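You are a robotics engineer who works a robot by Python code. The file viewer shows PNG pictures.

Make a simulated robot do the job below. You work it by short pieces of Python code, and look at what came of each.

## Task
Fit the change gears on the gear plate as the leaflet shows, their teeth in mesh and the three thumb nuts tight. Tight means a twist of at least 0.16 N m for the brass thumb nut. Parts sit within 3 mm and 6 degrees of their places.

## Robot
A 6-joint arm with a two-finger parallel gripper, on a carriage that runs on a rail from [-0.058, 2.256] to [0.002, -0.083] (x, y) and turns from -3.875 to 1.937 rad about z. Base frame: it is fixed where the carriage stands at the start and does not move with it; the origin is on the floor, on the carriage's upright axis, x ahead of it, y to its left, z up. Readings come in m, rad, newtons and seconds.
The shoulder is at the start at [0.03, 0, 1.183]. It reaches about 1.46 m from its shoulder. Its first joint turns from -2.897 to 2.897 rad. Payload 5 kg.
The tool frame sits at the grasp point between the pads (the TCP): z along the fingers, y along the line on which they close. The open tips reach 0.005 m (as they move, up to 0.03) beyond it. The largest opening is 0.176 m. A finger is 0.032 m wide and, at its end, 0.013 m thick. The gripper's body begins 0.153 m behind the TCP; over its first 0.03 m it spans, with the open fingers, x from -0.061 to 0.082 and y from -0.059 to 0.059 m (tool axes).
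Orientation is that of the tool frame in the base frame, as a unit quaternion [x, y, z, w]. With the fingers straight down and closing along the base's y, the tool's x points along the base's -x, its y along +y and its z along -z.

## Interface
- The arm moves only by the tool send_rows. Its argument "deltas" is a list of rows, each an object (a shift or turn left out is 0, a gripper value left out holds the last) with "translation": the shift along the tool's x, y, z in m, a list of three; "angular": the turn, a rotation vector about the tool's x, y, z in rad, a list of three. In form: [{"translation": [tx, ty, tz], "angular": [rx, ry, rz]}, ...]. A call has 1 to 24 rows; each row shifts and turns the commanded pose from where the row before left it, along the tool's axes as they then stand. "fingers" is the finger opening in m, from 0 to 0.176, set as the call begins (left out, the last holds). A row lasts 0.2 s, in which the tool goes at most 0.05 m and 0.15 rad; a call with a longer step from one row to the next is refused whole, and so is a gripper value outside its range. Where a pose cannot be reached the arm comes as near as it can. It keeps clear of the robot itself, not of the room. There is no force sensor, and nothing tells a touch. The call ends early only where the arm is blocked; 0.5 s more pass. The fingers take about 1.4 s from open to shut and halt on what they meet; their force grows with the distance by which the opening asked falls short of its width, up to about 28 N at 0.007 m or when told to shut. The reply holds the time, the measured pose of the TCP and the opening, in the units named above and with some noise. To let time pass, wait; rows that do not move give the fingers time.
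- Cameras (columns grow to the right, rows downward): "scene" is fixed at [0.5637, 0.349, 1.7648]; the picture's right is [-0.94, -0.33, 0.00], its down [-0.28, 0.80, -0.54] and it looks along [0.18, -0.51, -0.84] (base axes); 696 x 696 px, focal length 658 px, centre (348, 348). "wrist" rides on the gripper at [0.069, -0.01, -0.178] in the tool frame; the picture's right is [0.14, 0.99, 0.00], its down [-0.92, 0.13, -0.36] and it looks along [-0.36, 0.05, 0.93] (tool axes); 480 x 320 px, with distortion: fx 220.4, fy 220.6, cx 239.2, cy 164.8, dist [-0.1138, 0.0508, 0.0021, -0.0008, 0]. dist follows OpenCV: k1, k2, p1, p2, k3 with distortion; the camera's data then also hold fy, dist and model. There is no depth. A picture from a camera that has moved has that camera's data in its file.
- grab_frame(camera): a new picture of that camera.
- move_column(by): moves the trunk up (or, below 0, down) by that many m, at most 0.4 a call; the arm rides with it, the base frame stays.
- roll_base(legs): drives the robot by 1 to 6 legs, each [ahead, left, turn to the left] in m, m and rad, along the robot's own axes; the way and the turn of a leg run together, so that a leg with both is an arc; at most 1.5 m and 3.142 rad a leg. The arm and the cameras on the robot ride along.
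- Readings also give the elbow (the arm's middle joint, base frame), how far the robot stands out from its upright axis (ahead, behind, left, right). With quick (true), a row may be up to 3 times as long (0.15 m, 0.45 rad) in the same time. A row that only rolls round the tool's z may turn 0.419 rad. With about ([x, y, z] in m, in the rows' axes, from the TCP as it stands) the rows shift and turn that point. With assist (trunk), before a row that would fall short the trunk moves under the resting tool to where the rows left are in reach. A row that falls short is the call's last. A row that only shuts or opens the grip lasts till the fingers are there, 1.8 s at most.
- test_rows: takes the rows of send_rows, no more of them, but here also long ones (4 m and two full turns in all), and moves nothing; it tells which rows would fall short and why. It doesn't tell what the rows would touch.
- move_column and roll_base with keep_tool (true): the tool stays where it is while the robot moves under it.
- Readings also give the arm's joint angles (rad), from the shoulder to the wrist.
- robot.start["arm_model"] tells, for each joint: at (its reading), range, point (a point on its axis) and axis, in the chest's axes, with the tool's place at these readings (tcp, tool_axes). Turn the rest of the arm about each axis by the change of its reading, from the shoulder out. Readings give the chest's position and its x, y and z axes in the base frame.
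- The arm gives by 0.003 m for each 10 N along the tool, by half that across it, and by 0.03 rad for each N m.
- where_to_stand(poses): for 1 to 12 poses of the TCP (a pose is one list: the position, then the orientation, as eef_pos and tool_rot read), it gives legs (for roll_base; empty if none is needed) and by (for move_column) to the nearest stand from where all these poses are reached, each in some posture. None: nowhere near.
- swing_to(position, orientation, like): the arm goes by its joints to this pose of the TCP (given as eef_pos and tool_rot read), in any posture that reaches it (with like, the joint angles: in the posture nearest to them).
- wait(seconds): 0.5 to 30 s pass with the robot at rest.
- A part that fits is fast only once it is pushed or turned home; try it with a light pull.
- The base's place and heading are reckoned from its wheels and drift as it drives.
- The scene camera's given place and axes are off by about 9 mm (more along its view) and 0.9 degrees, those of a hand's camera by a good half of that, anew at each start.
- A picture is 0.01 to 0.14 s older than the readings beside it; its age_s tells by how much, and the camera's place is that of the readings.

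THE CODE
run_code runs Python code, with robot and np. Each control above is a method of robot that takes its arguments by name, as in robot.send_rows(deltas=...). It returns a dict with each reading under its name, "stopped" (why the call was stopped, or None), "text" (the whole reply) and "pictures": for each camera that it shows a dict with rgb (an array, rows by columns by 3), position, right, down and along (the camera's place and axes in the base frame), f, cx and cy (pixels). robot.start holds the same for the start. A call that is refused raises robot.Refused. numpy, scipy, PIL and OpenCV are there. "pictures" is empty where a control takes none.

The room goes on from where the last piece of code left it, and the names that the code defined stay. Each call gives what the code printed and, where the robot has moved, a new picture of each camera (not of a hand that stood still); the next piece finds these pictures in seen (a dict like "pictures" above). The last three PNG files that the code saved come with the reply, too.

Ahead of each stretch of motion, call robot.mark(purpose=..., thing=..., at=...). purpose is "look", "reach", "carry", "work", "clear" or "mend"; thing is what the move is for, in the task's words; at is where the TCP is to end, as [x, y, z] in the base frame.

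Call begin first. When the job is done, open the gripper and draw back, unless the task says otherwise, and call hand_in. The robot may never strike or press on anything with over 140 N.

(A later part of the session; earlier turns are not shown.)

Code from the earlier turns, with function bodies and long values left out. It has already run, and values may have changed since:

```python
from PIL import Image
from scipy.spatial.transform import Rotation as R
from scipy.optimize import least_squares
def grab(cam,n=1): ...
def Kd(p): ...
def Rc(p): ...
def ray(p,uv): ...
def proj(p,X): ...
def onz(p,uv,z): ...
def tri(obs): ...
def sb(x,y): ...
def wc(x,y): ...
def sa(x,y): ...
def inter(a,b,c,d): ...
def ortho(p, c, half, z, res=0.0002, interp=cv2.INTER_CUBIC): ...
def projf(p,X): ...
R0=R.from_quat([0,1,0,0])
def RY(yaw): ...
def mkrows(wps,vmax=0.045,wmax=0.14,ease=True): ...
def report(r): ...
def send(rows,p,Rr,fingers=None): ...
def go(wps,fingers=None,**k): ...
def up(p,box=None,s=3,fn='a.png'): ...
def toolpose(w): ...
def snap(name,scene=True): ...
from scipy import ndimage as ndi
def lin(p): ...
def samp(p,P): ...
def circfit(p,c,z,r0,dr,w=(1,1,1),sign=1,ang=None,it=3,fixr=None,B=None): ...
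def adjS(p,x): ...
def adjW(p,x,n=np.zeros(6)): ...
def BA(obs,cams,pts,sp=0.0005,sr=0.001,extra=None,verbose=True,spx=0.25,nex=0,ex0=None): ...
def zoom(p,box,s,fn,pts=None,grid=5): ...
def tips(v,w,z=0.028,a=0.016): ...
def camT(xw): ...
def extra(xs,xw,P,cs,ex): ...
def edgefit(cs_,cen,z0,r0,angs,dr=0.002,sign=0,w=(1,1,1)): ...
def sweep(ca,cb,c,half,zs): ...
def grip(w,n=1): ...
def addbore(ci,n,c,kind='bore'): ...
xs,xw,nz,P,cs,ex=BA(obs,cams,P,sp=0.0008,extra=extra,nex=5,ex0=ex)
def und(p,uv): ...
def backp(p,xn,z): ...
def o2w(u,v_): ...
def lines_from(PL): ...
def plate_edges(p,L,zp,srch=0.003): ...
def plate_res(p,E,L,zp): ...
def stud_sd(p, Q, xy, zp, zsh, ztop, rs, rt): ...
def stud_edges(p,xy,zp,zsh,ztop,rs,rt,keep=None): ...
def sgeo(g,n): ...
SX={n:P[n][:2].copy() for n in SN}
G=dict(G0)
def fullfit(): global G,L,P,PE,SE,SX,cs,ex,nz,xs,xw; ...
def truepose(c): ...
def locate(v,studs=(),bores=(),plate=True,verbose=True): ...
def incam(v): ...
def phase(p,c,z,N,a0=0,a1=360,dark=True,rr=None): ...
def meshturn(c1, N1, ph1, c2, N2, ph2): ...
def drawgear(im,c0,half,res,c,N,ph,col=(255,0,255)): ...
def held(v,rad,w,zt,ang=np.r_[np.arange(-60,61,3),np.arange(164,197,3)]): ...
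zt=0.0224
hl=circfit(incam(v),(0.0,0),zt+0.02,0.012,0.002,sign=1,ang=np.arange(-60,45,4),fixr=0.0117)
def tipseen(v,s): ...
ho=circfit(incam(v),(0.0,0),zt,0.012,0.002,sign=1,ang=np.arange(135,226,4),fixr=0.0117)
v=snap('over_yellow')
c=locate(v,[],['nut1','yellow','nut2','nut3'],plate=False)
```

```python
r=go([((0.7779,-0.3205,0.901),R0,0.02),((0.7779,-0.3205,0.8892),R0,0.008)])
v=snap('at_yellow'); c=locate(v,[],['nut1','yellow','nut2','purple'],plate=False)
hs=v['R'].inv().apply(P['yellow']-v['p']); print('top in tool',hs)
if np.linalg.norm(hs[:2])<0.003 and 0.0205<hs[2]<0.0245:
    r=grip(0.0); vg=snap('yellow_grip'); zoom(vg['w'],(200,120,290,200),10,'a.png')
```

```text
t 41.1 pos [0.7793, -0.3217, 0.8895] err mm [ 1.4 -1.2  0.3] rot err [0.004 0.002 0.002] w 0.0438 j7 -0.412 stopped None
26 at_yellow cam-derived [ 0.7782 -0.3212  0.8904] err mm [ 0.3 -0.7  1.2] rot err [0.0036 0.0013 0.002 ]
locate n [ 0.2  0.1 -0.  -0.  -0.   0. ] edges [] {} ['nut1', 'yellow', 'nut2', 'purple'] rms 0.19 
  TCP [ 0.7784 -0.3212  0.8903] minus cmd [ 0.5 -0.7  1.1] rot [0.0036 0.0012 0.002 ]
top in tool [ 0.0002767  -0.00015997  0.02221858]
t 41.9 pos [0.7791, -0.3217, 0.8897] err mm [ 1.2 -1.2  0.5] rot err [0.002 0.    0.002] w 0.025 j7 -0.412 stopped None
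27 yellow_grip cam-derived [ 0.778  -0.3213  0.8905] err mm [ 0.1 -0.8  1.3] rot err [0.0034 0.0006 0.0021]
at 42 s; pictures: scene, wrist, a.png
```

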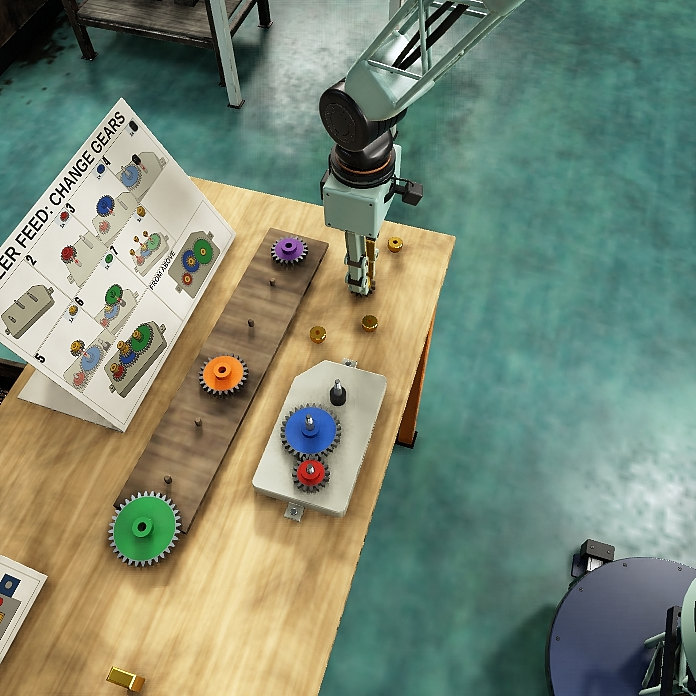

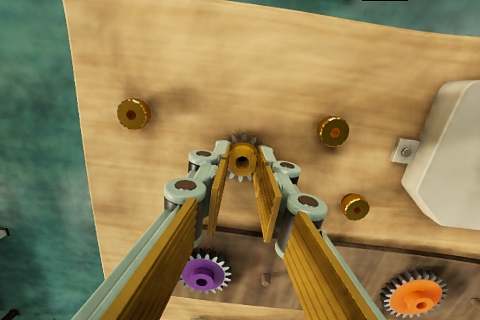

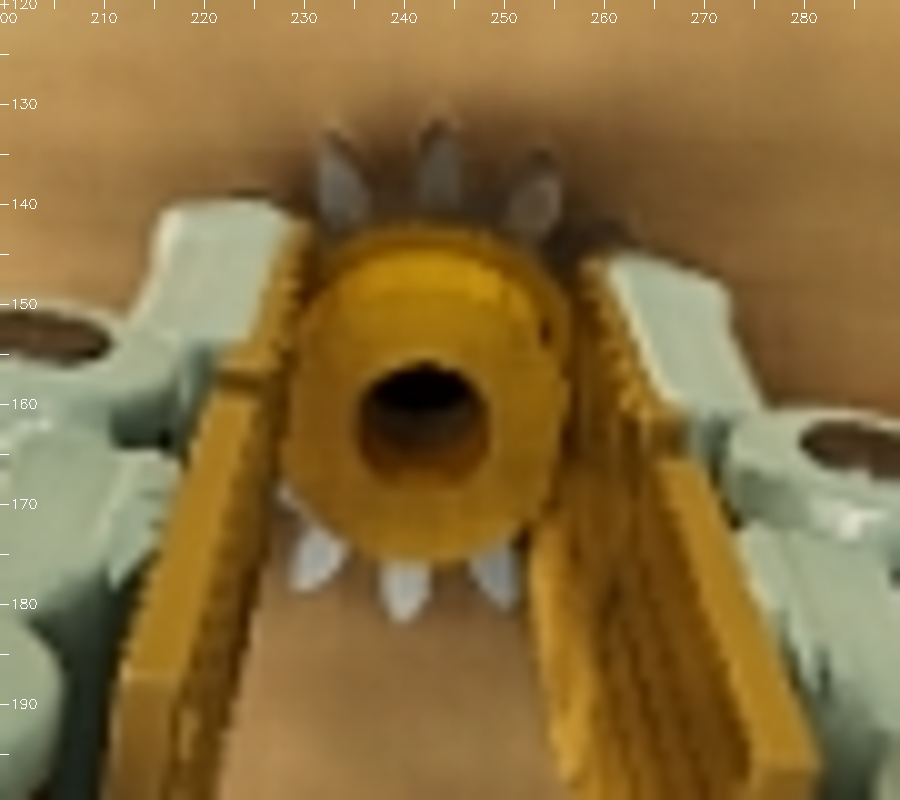

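```python
robot.mark(purpose='carry',thing='yellow gear',at=[0.7586,-0.021,0.934])
r=go([((0.7779,-0.319,0.915),R0,0.025),((0.774,-0.27,0.962),R0),((0.768,-0.17,0.992),R0),((0.760,-0.04,0.992),R0),((0.7586,-0.0212,0.979),R0,0.015)])
v=snap('yellow_over_s2'); c=locate(v,[],['nut2','nut3','blue'][:2])
zt=0.0222
hb=circfit(incam(v),(0.0,0),zt,0.006,0.002,sign=0); print(hb)
hd=circfit(incam(v),(0.0,0),zt+0.01,0.0163,0.002,w=(1,0,-1),sign=-1,ang=np.arange(-45,35,3),fixr=0.0163); print(hd)
print([(v['p']+v['R'].apply(h[0])).round(4) for h in (hb,hd)],SX['s2'])
a=zoom(vg['w'],(212,125,277,190),11,None); b=zoom(v['w'],(212,125,277,190),11,None,projf(c,[*SX['s2'],G['z2']]))
Image.fromarray(np.hstack([a,b])).save('a.png')
```

```text
t 44.8 pos [0.7589, -0.0224, 0.9787] err mm [ 0.3 -1.2 -0.3] rot err [0.    0.002 0.002] w 0.025 j7 -0.035 stopped None
28 yellow_over_s2 cam-derived [ 0.759  -0.0238  0.9808] err mm [ 0.4 -2.6  1.8] rot err [-0.     -0.0008  0.0011]
locate n [ 0.2  1.5 -0.6  0.3  0.3  0.1] edges [(0, 68), (1, 27), (2, 12), (3, 12), (4, 15)] {} ['nut2', 'nut3'] rms 0.64 
  TCP [ 0.7593 -0.0223  0.9801] minus cmd [ 0.7 -1.1  1.1] rot [ 0.0003 -0.0005  0.0012]
(array([ 1.36866717e-04, -4.76762348e-05,  2.22000000e-02]), np.float64(0.006156883134576661), np.float64(0.07165413865053752))
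(array([ 3.57945375e-05, -7.81513205e-05,  3.22000000e-02]), 0.0163, np.float64(0.09632608065902232))
[array([ 0.7591, -0.0224,  0.9579]), array([ 0.7592, -0.0224,  0.9479])] [ 0.7586355 -0.0210325]
at 45 s; pictures: scene, wrist, a.png
```

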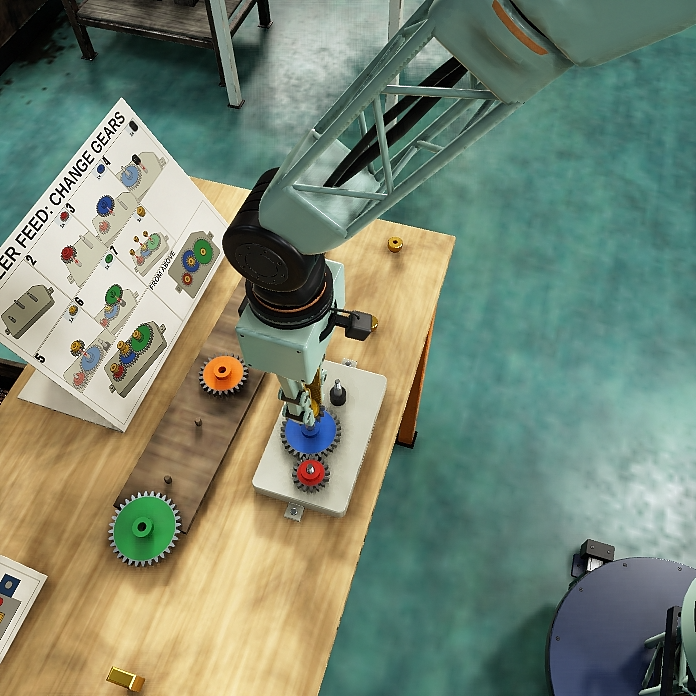

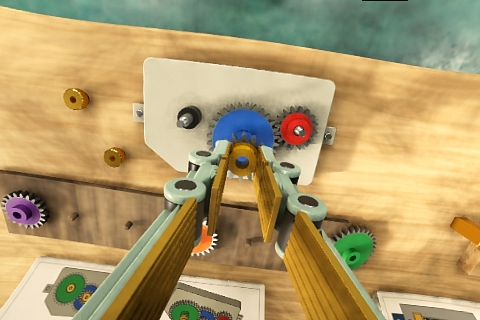

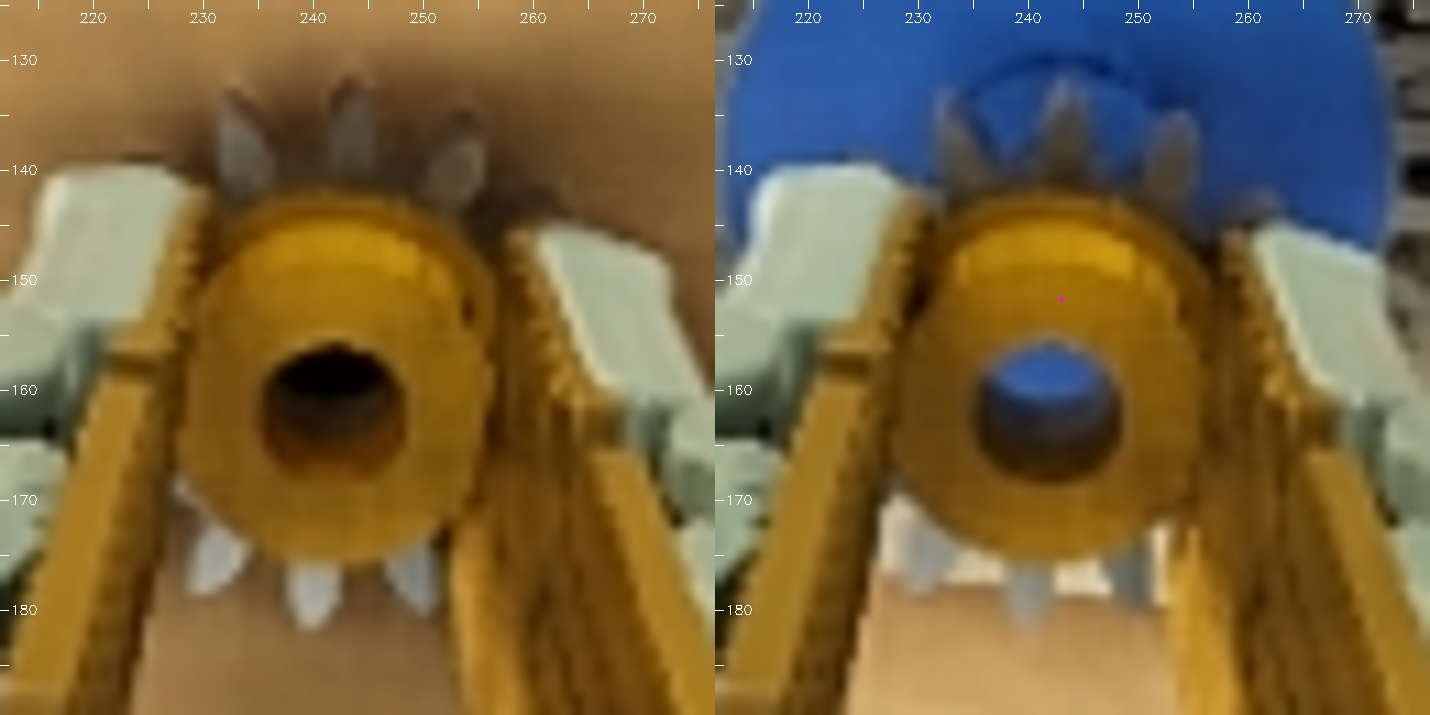

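```python
r=go([((0.7582,-0.0203,0.972),R0,0.01),((0.7582,-0.0203,0.956),R0,0.008)])
v=snap('yellow_on_tip'); c=locate(v,[],['nut2','nut3'])
tipseen(v,'s2')
zoom(v['w'],(212,125,277,190),11,'a.png',projf(c,[*SX['s2'],G['z2']]))
```

```text
t 45.9 pos [0.7596, -0.0213, 0.9555] err mm [ 1.4 -1.  -0.5] rot err [0.002 0.    0.002] w 0.025 j7 -0.037 stopped None
29 yellow_on_tip cam-derived [ 0.7592 -0.0211  0.9571] err mm [ 1.  -0.8  1.1] rot err [ 0.0033 -0.0011  0.0014]
locate n [ 0.3  0.  -0.5  0.3  0.3  0. ] edges [(0, 68), (1, 27), (2, 12), (3, 12), (4, 15)] {} ['nut2', 'nut3'] rms 0.36 
  TCP [ 0.7595 -0.0211  0.9566] minus cmd [ 1.3 -0.8  0.6] rot [ 0.0036 -0.0008  0.0015]
tip seen [ 0.7594 -0.0212  0.928 ] 0.0029 0.09 in tool [ 0.0001 -0.0002  0.0286]
at 46 s; pictures: scene, wrist, a.png
```

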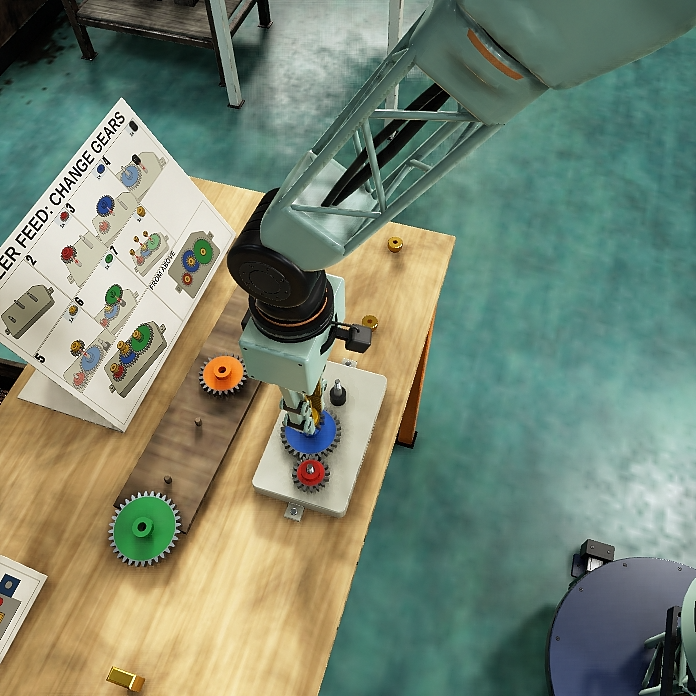

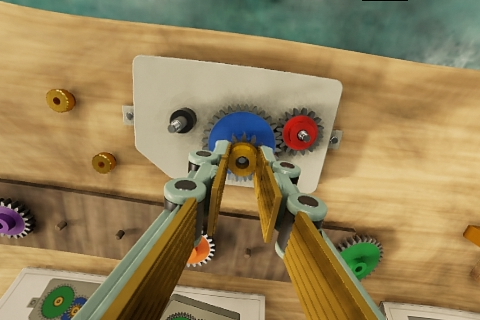

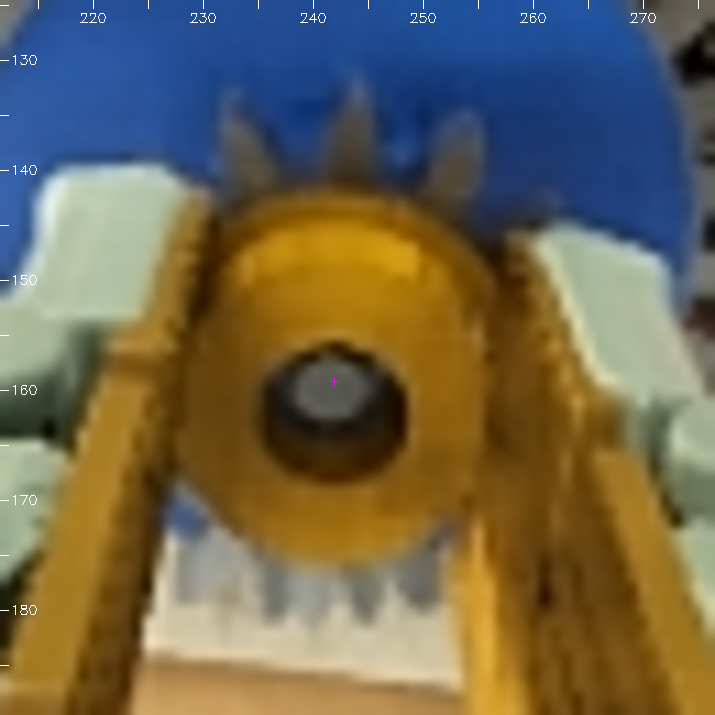

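```python
r=go([((0.7582,-0.0203,0.948),R0,0.0045),((0.7582,-0.0203,0.9330),R0,0.0055)])
v=snap('yellow_down'); c=locate(v,[],['nut2','nut3'])
hd=circfit(incam(v),(0.0,0),zt+0.01,0.0163,0.002,w=(1,0,-1),sign=-1,ang=np.arange(-45,35,3),fixr=0.0163); print(hd)
zoom(v['w'],(200,120,300,200),11,'a.png',projf(c,[*SX['s2'],G['z2']]))
def circ3d(camlist,c0,tilt0,r0,w,dr=0.003,angs=None,fixr=False):
    x=np.r_[c0,tilt0,r0]
    for it in range(3):
        M=R.from_rotvec([x[3],x[4],0]).as_matrix(); Es=[]
        for j,p in enumerate(camlist):
            th=np.radians(np.arange(0,360,4.) if angs is None else angs[j]); rs=np.arange(x[5]-dr,x[5]+dr,0.0001)
            Q=np.stack([np.outer(np.cos(th),rs),np.outer(np.sin(th),rs),np.zeros((len(th),len(rs)))],-1)@M.T+x[:3]
            g=-ndi.gaussian_filter1d(samp(p,Q)@np.array(w,float),2,axis=1,order=1,mode='nearest'); k=g.argmax(1); ok=(k>0)&(k<len(rs)-1)&(g.max(1)>0.3*np.median(g.max(1)))
            Es.append(und(p,projf(p,Q[np.arange(len(th)),k][ok]))@Rc(p).T)
        def f(x):
            n=R.from_rotvec([x[3],x[4],0]).apply([0,0,1]); r=[]
            for p,d in zip(camlist,Es):
                o=np.array(p['position']); X=o+d*(((x[:3]-o)@n)/(d@n))[:,None]; r.append((np.linalg.norm(X-x[:3],axis=1)-x[5])*1000)
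            if fixr: r.append([(x[5]-r0)*1e5])
            return np.concatenate(r)
        s=least_squares(f,x,loss='soft_l1',f_scale=0.15,x_scale=[.001,.001,.001,.02,.02,.001]); x=s.x; dr=max(dr*.7,0.0015)
    return x,np.median(abs(s.fun))
xg,e=circ3d([cs[i] for i in(0,2,3,4,5,6)],(0.928,0.1845,0.8666),(-0.17,0),0.0433,(-.5,1,-.5)); print(xg,e)
ng=R.from_rotvec([xg[3],xg[4],0]).apply([0,0,1]); print(ng,xg[:3]+0.01*ng,P['green'])
```

```text
t 47.2 pos [0.7577, -0.0227, 0.9338] err mm [-0.5 -2.4  0.8] rot err [0.002 0.002 0.002] w 0.025 j7 -0.037 stopped None
30 yellow_down cam-derived [ 0.7581 -0.0211  0.9347] err mm [-0.1 -0.8  1.7] rot err [0.0017 0.001  0.0014]
locate n [ 0.5 -0.2 -0.   0.4  0.4  0. ] edges [(0, 68), (1, 27), (2, 12), (3, 12), (4, 16)] {} ['nut2', 'nut3'] rms 0.36 
  TCP [ 0.7586 -0.0213  0.9347] minus cmd [ 0.4 -1.   1.7] rot [0.0021 0.0014 0.0014]
(array([ 5.33132526e-05, -1.37354058e-04,  3.22000000e-02]), 0.0163, np.float64(0.1523989135882112))
[ 0.92760108  0.18511767  0.8663238  -0.15056677  0.00255121  0.04323577] 0.1976842595401533
[0.00254157 0.14999835 0.98868298] [0.9276265  0.18661766 0.87621063] [0.92760609 0.18657066 0.87619418]
at 47 s; pictures: scene, wrist, a.png
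```

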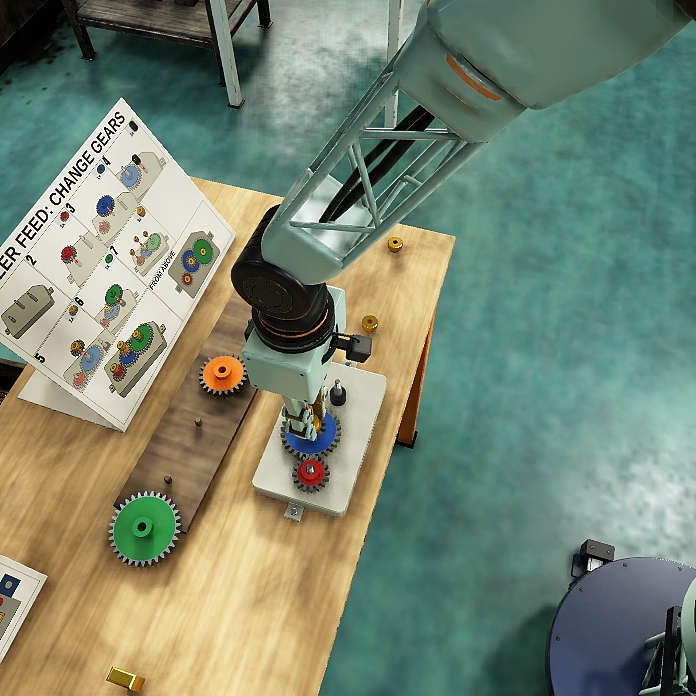

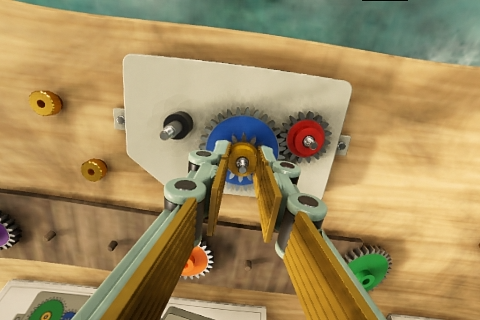

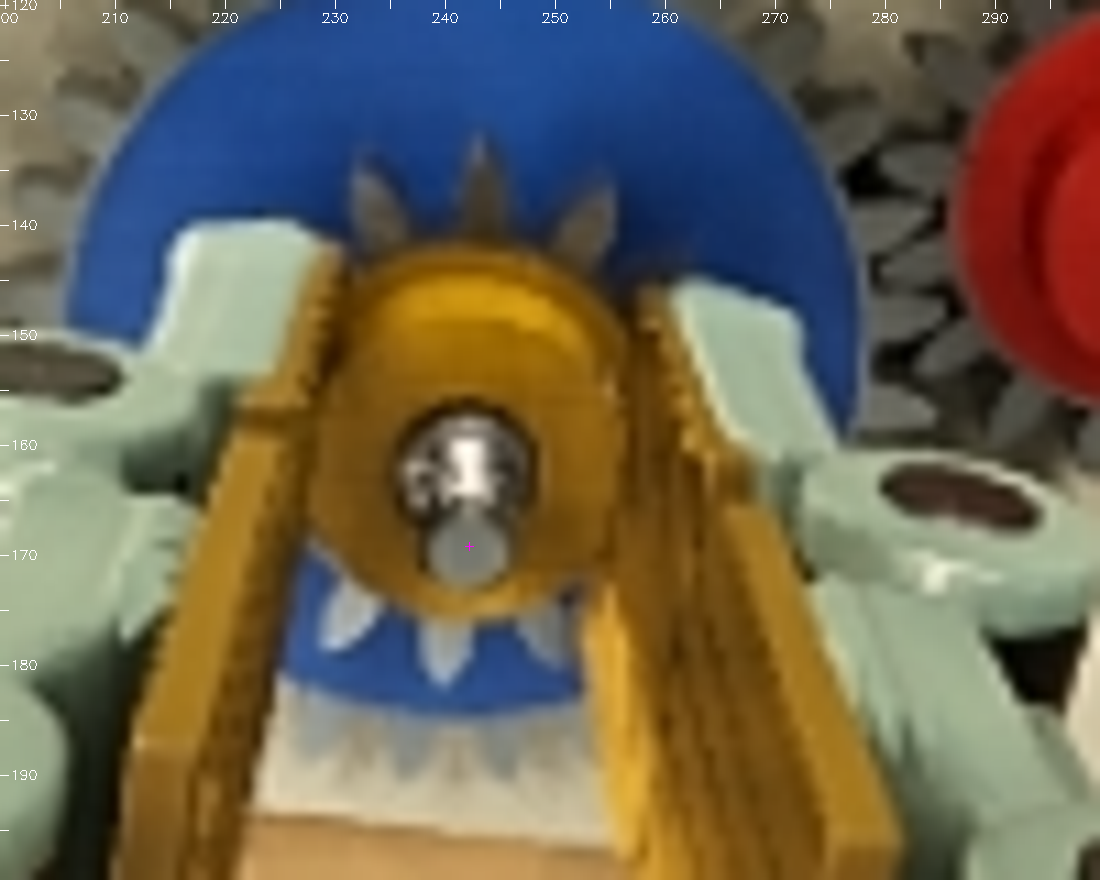

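```python
robot.mark(purpose='clear',thing='yellow gear',at=[0.758,-0.02,0.975])
r=grip(0.044)
r=go([((0.7582,-0.0203,0.95),R0,0.03),((0.7582,-0.0190,0.975),R0)])
v=snap('yellow_left'); c=locate(v,[],['nut2','nut3']); vy=v
zoom(v['w'],(170,90,330,200),8,'a.png',projf(c,[[*SX['s2'],G['z2']],[*SX['s1'],G['z1']],[*SX['s3'],G['z2']]]))
Rg=R.from_rotvec([xg[3],xg[4],0])*R0
pg=P['green']+0.022*ng
robot.mark(purpose='reach',thing='green gear',at=pg.round(4).tolist())
r=go([((0.79,0.02,0.985),R.from_rotvec([-0.03,0,0])*R0),(pg+0.062*ng+[-0.015,-0.018,0],Rg),(pg+0.03*ng,Rg,0.022)])
v=snap('over_green'); c=locate(v,[],['orange'],plate=False)
xg2,e=circ3d([c],xg[:3],xg[3:5],xg[5],(-.5,1,-.5),angs=[np.r_[np.arange(100,262,3),np.arange(-20,21,3)]],fixr=True); print(xg2,e)
zoom(v['w'],(180,100,310,200),10,'b.png',projf(c,P['green']))
```

```text
t 47.9 pos [0.7582, -0.023, 0.933] err mm [ 0.  -2.7  0. ] rot err [0.002 0.002 0.002] w 0.0436 j7 -0.037 stopped None
t 48.8 pos [0.7578, -0.0201, 0.9743] err mm [-0.4 -1.1 -0.7] rot err [ 0.002 -0.002  0.002] w 0.0436 j7 -0.033 stopped None
31 yellow_left cam-derived [ 0.7593 -0.0203  0.9753] err mm [ 1.1 -1.3  0.3] rot err [ 0.0011 -0.003   0.0023]
locate n [-1.1  0.4 -0.   0.3  0.5 -0.9] edges [(0, 68), (1, 27), (2, 22), (3, 12), (4, 15)] {} ['nut2', 'nut3'] rms 0.57 
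  TCP [ 0.7582 -0.0199  0.9753] minus cmd [-0.  -0.9  0.3] rot [ 0.0014 -0.0025  0.0014]
t 51.0 pos [0.9282, 0.1928, 0.9265] err mm [ 0.5 -1.6 -1.1] rot err [-0.0036  0.0054 -0.0004] w 0.0436 j7 0.384 stopped None
32 over_green cam-derived [0.9286 0.1932 0.9285] err mm [ 0.8 -1.1  0.9] rot err [-0.003   0.0043 -0.0012]
locate n [ 0.6  1.  -1.3  0.4 -0.   0.2] edges [] {} ['orange'] rms 0.81 
  TCP [0.9292 0.1943 0.9272] minus cmd [ 1.5 -0.1 -0.4] rot [-0.0026  0.0042 -0.001 ]
[ 0.9273967   0.18486844  0.8666036  -0.15856978  0.00896994  0.04323577] 0.08147454521444802
at 51 s; pictures: scene, wrist, a.png, b.png
```

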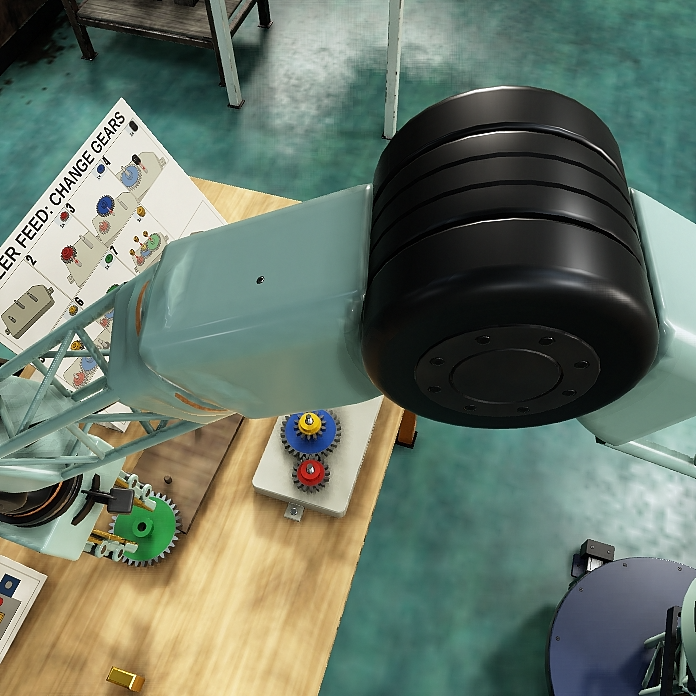

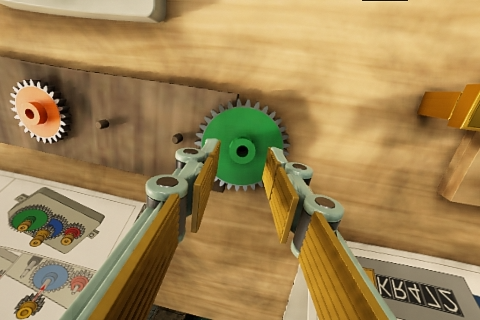

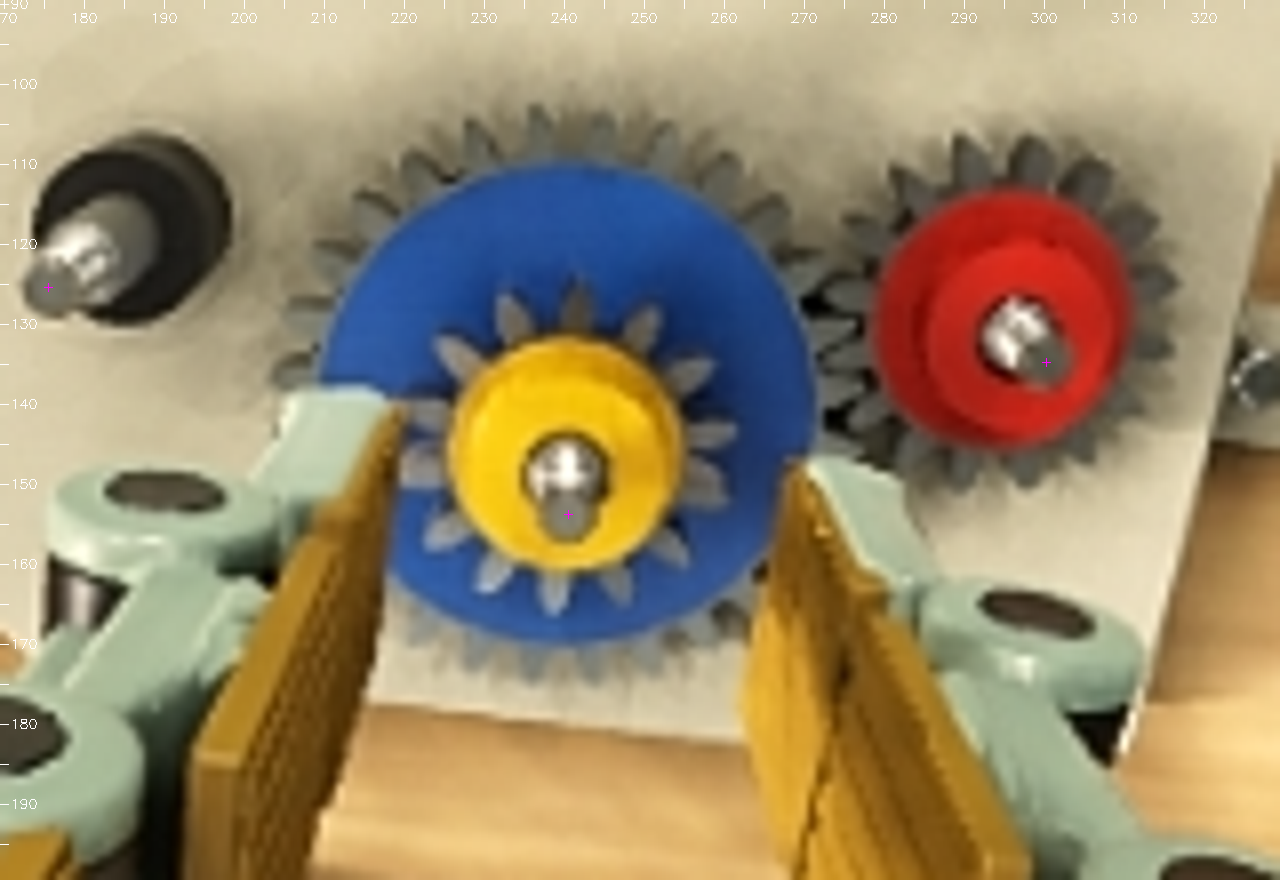

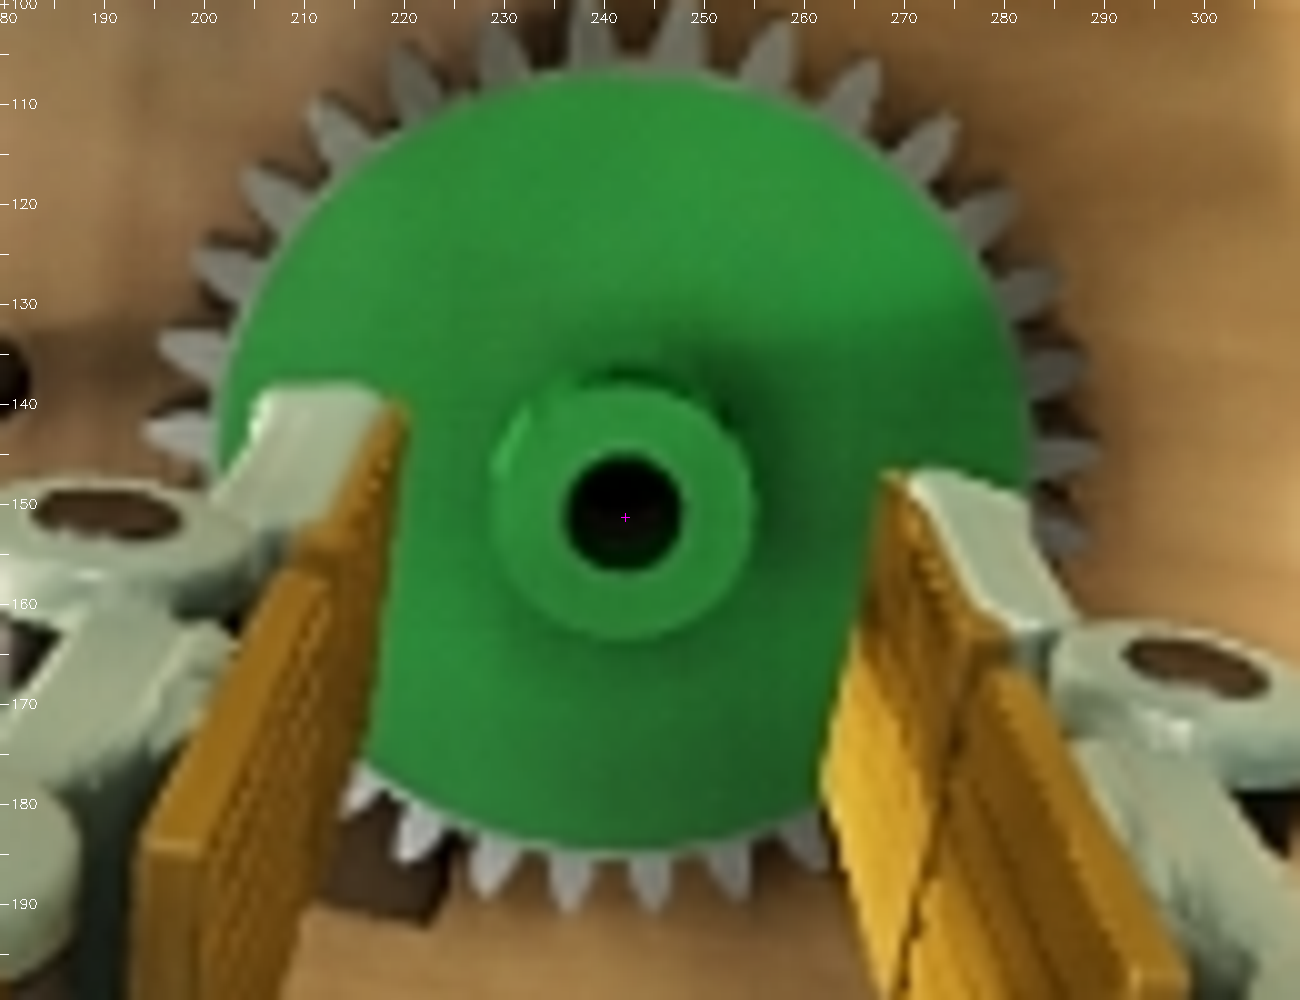

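```python
off=np.array([-0.0012,0,-0.0005])
r=go([(pg+0.012*ng+off,Rg,0.02),(pg+off,Rg,0.008)])
v=snap('at_green'); c=locate(v,[],['orange'],plate=False)
hb=circfit(incam(v),(0.0,0),0.022,0.006,0.002,sign=0); print(hb)
hd=circfit(incam(v),(0.0,0),0.032,0.0433,0.002,w=(-.5,1,-.5),sign=-1,ang=np.r_[np.arange(-60,61,3),np.arange(168,193,3)]); print(hd)
hs=v['R'].inv().apply(P['green']-v['p']); print('top in tool',hs)
if np.linalg.norm(hs[:2])<0.003 and 0.0205<hs[2]<0.0245:
    r=grip(0.0); vg=snap('green_grip'); zoom(vg['w'],(180,100,310,215),9,'a.png')
```

```text
t 52.0 pos [0.9256, 0.1891, 0.8975] err mm [-0.9 -0.8  0.1] rot err [ 0.0004 -0.0005  0.    ] w 0.0436 j7 0.389 stopped None
33 at_green cam-derived [0.9277 0.1899 0.8998] err mm [ 1.2 -0.   2.4] rot err [ 0.0022 -0.0025 -0.001 ]
locate n [ 0.1  0.5 -1.   0.3 -0.   0. ] edges [] {} ['orange'] rms 0.51 
  TCP [0.9278 0.1904 0.8988] minus cmd [1.3 0.5 1.4] rot [ 0.0025 -0.0025 -0.0009]
(array([ 0.00034186, -0.00101679,  0.022     ]), np.float64(0.006154579996755432), np.float64(0.06390590986112918))
(array([ 0.000272  , -0.00102515,  0.032     ]), np.float64(0.04299890450256763), np.float64(0.0682143144931129))
top in tool [ 0.00015873 -0.00043448  0.02295523]
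t 52.7 pos [0.9257, 0.189, 0.8973] err mm [-0.8 -0.9 -0.1] rot err [ 0.0004 -0.0004  0.002 ] w 0.0254 j7 0.387 stopped None
34 green_grip cam-derived [0.9277 0.1897 0.8995] err mm [ 1.2 -0.2  2.1] rot err [ 0.0015 -0.0025  0.0007]
at 53 s; pictures: scene, wrist, a.png
```

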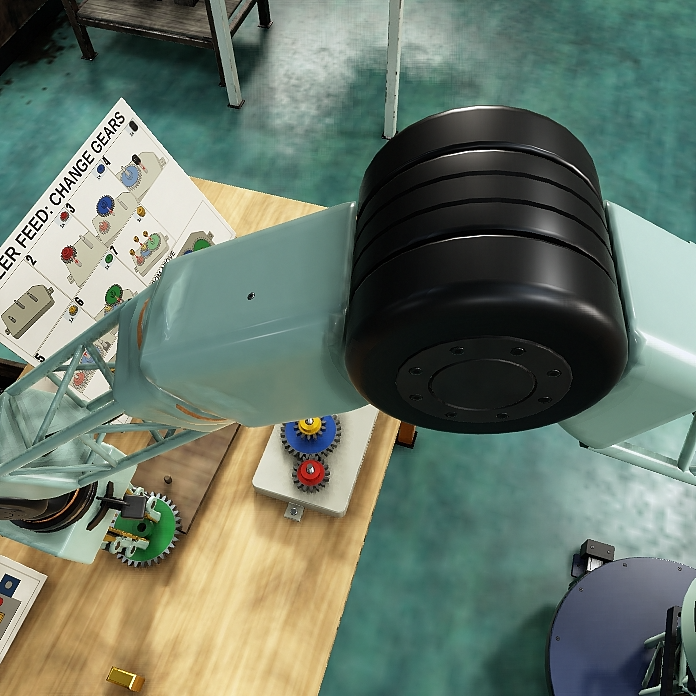

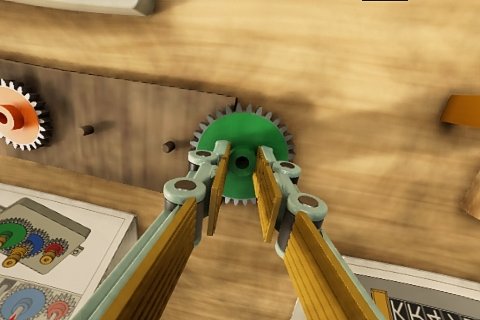

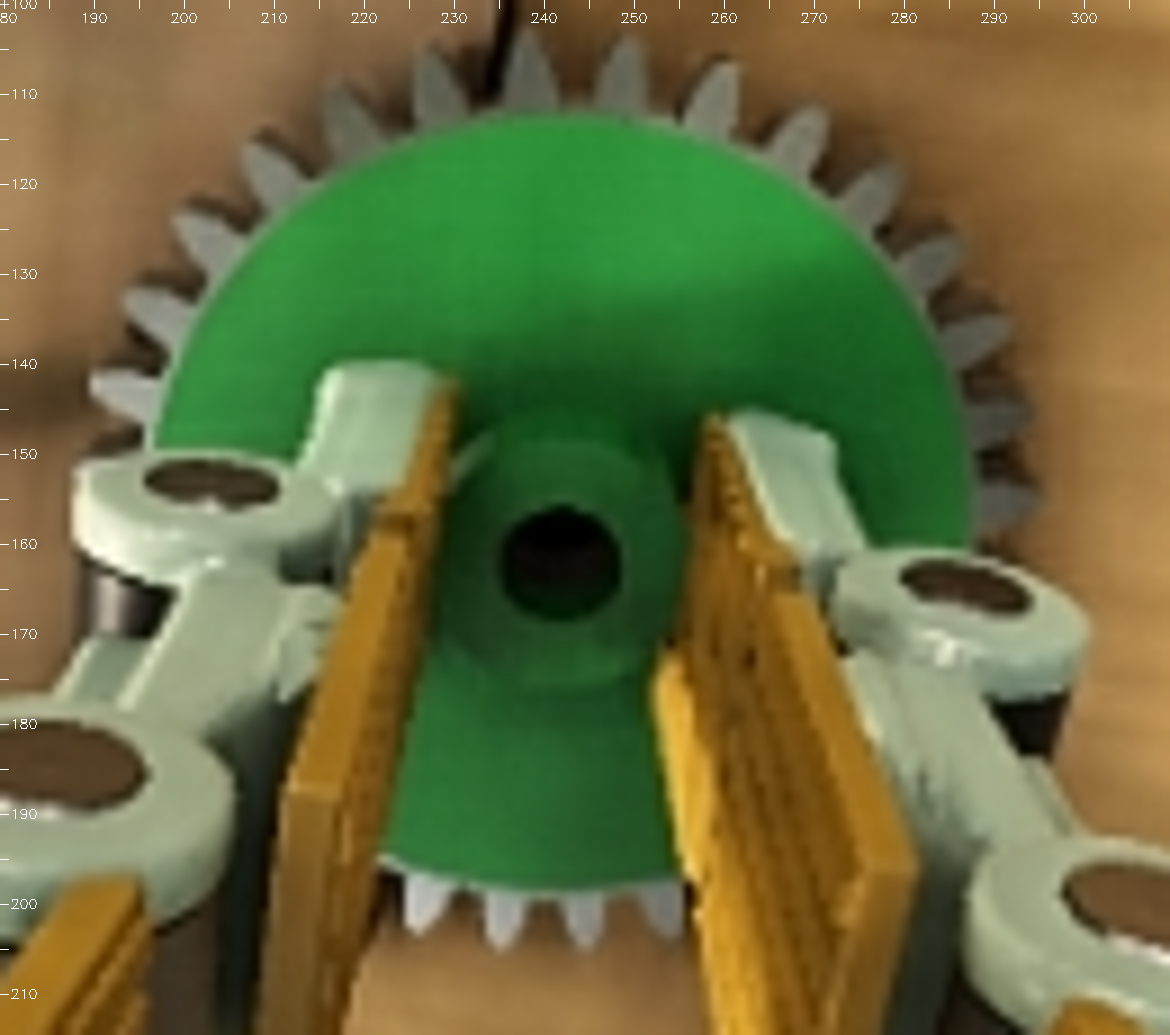

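```python
robot.mark(purpose='carry',thing='green gear',at=[0.7388,-0.0876,0.935])
r=go([(pg+off+[0,0.001,0.028],Rg,0.014),((0.91,0.165,0.97),R.from_rotvec([-0.09,0,0])*R0),((0.86,0.09,0.995),R0),((0.75,-0.072,0.995),R0),((0.7388,-0.0872,0.981),R0,0.014)])
v=snap('green_over_s3'); c=locate(v,[],['nut2','nut3'])
zt=0.0227
cw=held(v,0.0433,(-.5,1,-.5),zt,ang=np.r_[np.arange(-60,61,3),np.arange(168,193,3)]); print(SX['s3'])
xh,e=circ3d([c],cw,(0,0),0.0432,(-.5,1,-.5),angs=[np.r_[np.arange(105,256,3),np.arange(-12,13,3)]],fixr=True); print(xh,e)
a=zoom(vg['w'],(185,95,305,215),6,None); b=zoom(v['w'],(185,95,305,215),6,None)
Image.fromarray(np.hstack([a,b])).save('a.png')
for z in (0.902,0.897): print('yellow',phase(vy['c'],SX['s2']+[0.0005,0],z,14,dark=False),phase(vy['c'],SX['s2']+[0.0005,0],z,14,110,250,dark=False))
print('green',phase(c,cw,cw[2]-0.005,32,165,235),phase(c,cw,cw[2],32,165,235))
phy=phase(vy['c'],SX['s2']+[0.0005,0],0.900,14,dark=False)[0]; phg=phase(c,cw,cw[2]-0.005,32,165,235)[0]
print(meshturn(SX['s2'],14,phy,SX['s3'],32,phg))
Image.fromarray(np.hstack([drawgear(ortho(vy['c'],SX['s2'],0.055,0.902,0.00015),SX['s2'],0.055,0.00015,SX['s2']+[0.0005,0],14,phy),drawgear(ortho(c,cw,0.055,cw[2],0.00015),cw,0.055,0.00015,cw,32,phg)])).save('b.png')
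```

```text
t 56.2 pos [0.7379, -0.0893, 0.9814] err mm [-0.9 -2.1  0.4] rot err [0.    0.    0.006] w 0.0254 j7 -0.129 stopped None
35 green_over_s3 cam-derived [ 0.7376 -0.089   0.9824] err mm [-1.2 -1.8  1.4] rot err [ 0.0002 -0.0004  0.0043]
locate n [ 0.7  0.8 -0.4 -0.3 -0.2 -0.2] edges [(1, 27), (2, 8), (4, 12)] {} ['nut2', 'nut3'] rms 0.51 
  TCP [ 0.7383 -0.0882  0.982 ] minus cmd [-0.5 -1.   1. ] rot [-0.0001 -0.0006  0.004 ]
held (array([ 1.81219019e-05, -9.60551446e-05,  3.27000000e-02]), np.float64(0.043130632298636916), np.float64(0.037301886038914135)) world [ 0.7383 -0.0882  0.9493]
[ 0.73883913 -0.08764199]
[ 7.38353666e-01 -8.82368754e-02  9.49330243e-01  9.95717468e-05
  3.91255041e-03  4.31999991e-02] 0.08466501576340907
yellow (np.float64(3.4057507774208284), np.float64(0.666270769499897)) (np.float64(4.4303532002844905), np.float64(0.7134063778175322))
yellow (np.float64(3.947812624997956), np.float64(0.6234313381697079)) (np.float64(3.78782725198151), np.float64(0.6294677145890247))
green (np.float64(0.6862714672469603), np.float64(0.7389053692606484)) (np.float64(0.27882425444669534), np.float64(0.7156124028358166))
-3.5757683164894094
at 56 s; pictures: scene, wrist, a.png, b.png
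```

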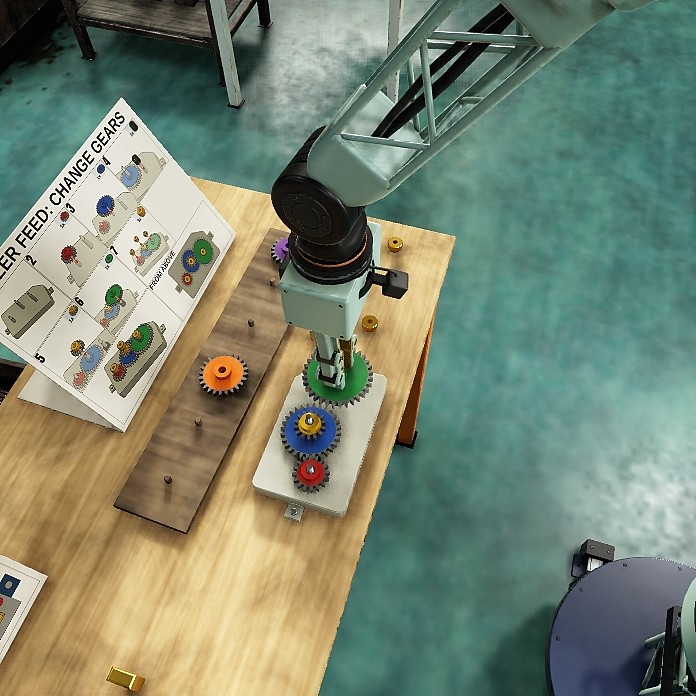

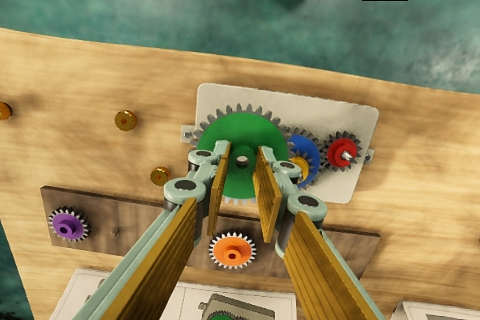

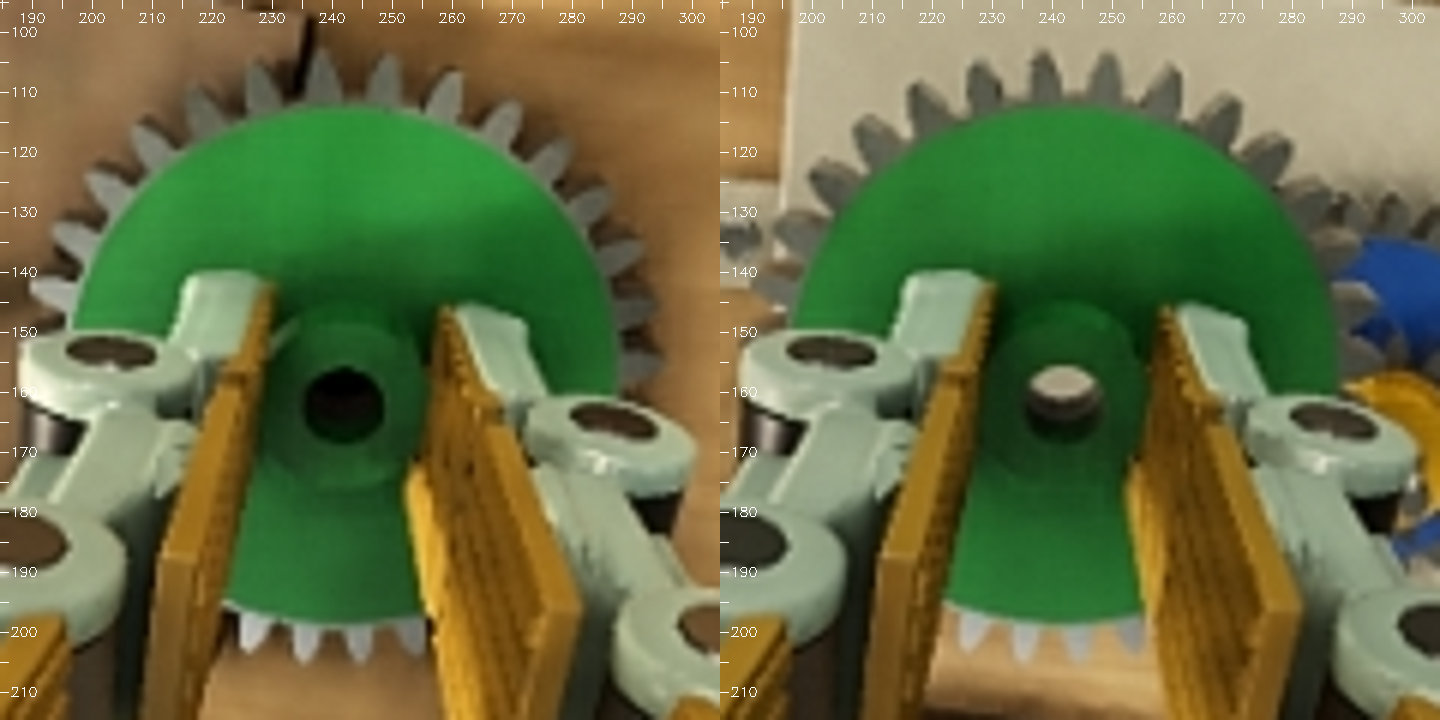

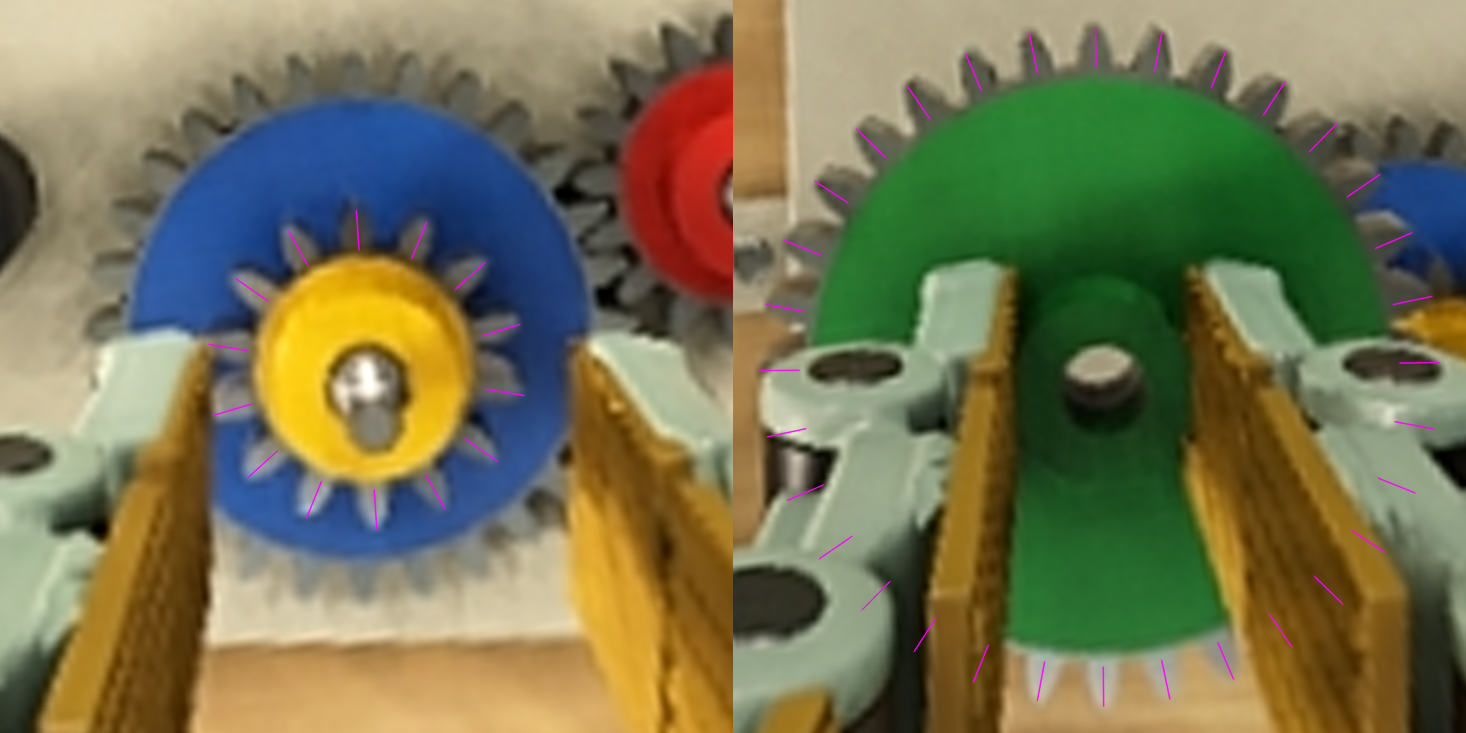

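```python
Rq=RY(np.radians(-3.6))
r=go([((0.7392,-0.0868,0.972),Rq,0.01),((0.7392,-0.0868,0.9570),Rq,0.008)])
v=snap('green_on_tip'); c=locate(v,[],['nut2','nut3'])
cw=held(v,0.0433,(-.5,1,-.5),zt,ang=np.r_[np.arange(-60,61,3),np.arange(168,193,3)])
tipseen(v,'s3')
phg=phase(c,cw,cw[2]-0.005,32,165,225)[0]; print(phg,meshturn(SX['s2'],14,phy,SX['s3'],32,phg))
zoom(v['w'],(212,125,277,190),11,'a.png',projf(c,[*SX['s3'],G['z2']]))
```

```text
t 57.2 pos [0.7387, -0.087, 0.957] err mm [-0.5 -0.2  0. ] rot err [-0.002   0.0001  0.0009] w 0.0254 j7 -0.056 stopped None
36 green_on_tip cam-derived [ 0.7383 -0.0868  0.9588] err mm [-0.9 -0.   1.8] rot err [-0.0017  0.0001  0.0009]
locate n [-0.   0.8 -0.1 -0.2  0.2  0.7] edges [(1, 27), (2, 15), (4, 14)] {} ['nut2', 'nut3'] rms 0.76 
  TCP [ 0.7383 -0.086   0.9587] minus cmd [-0.9  0.8  1.7] rot [-0.0019  0.0003  0.0016]
held (array([ 1.02013820e-05, -1.04484368e-04,  3.27000000e-02]), np.float64(0.04313724454121832), np.float64(0.006739192033360195)) world [ 0.7382 -0.0862  0.926 ]
tip seen [ 0.7393 -0.0875  0.928 ] 0.0029 0.08 in tool [-0.0011 -0.0014  0.0307]
8.240560476001551 0.11994267475599507
at 57 s; pictures: scene, wrist, a.png
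```

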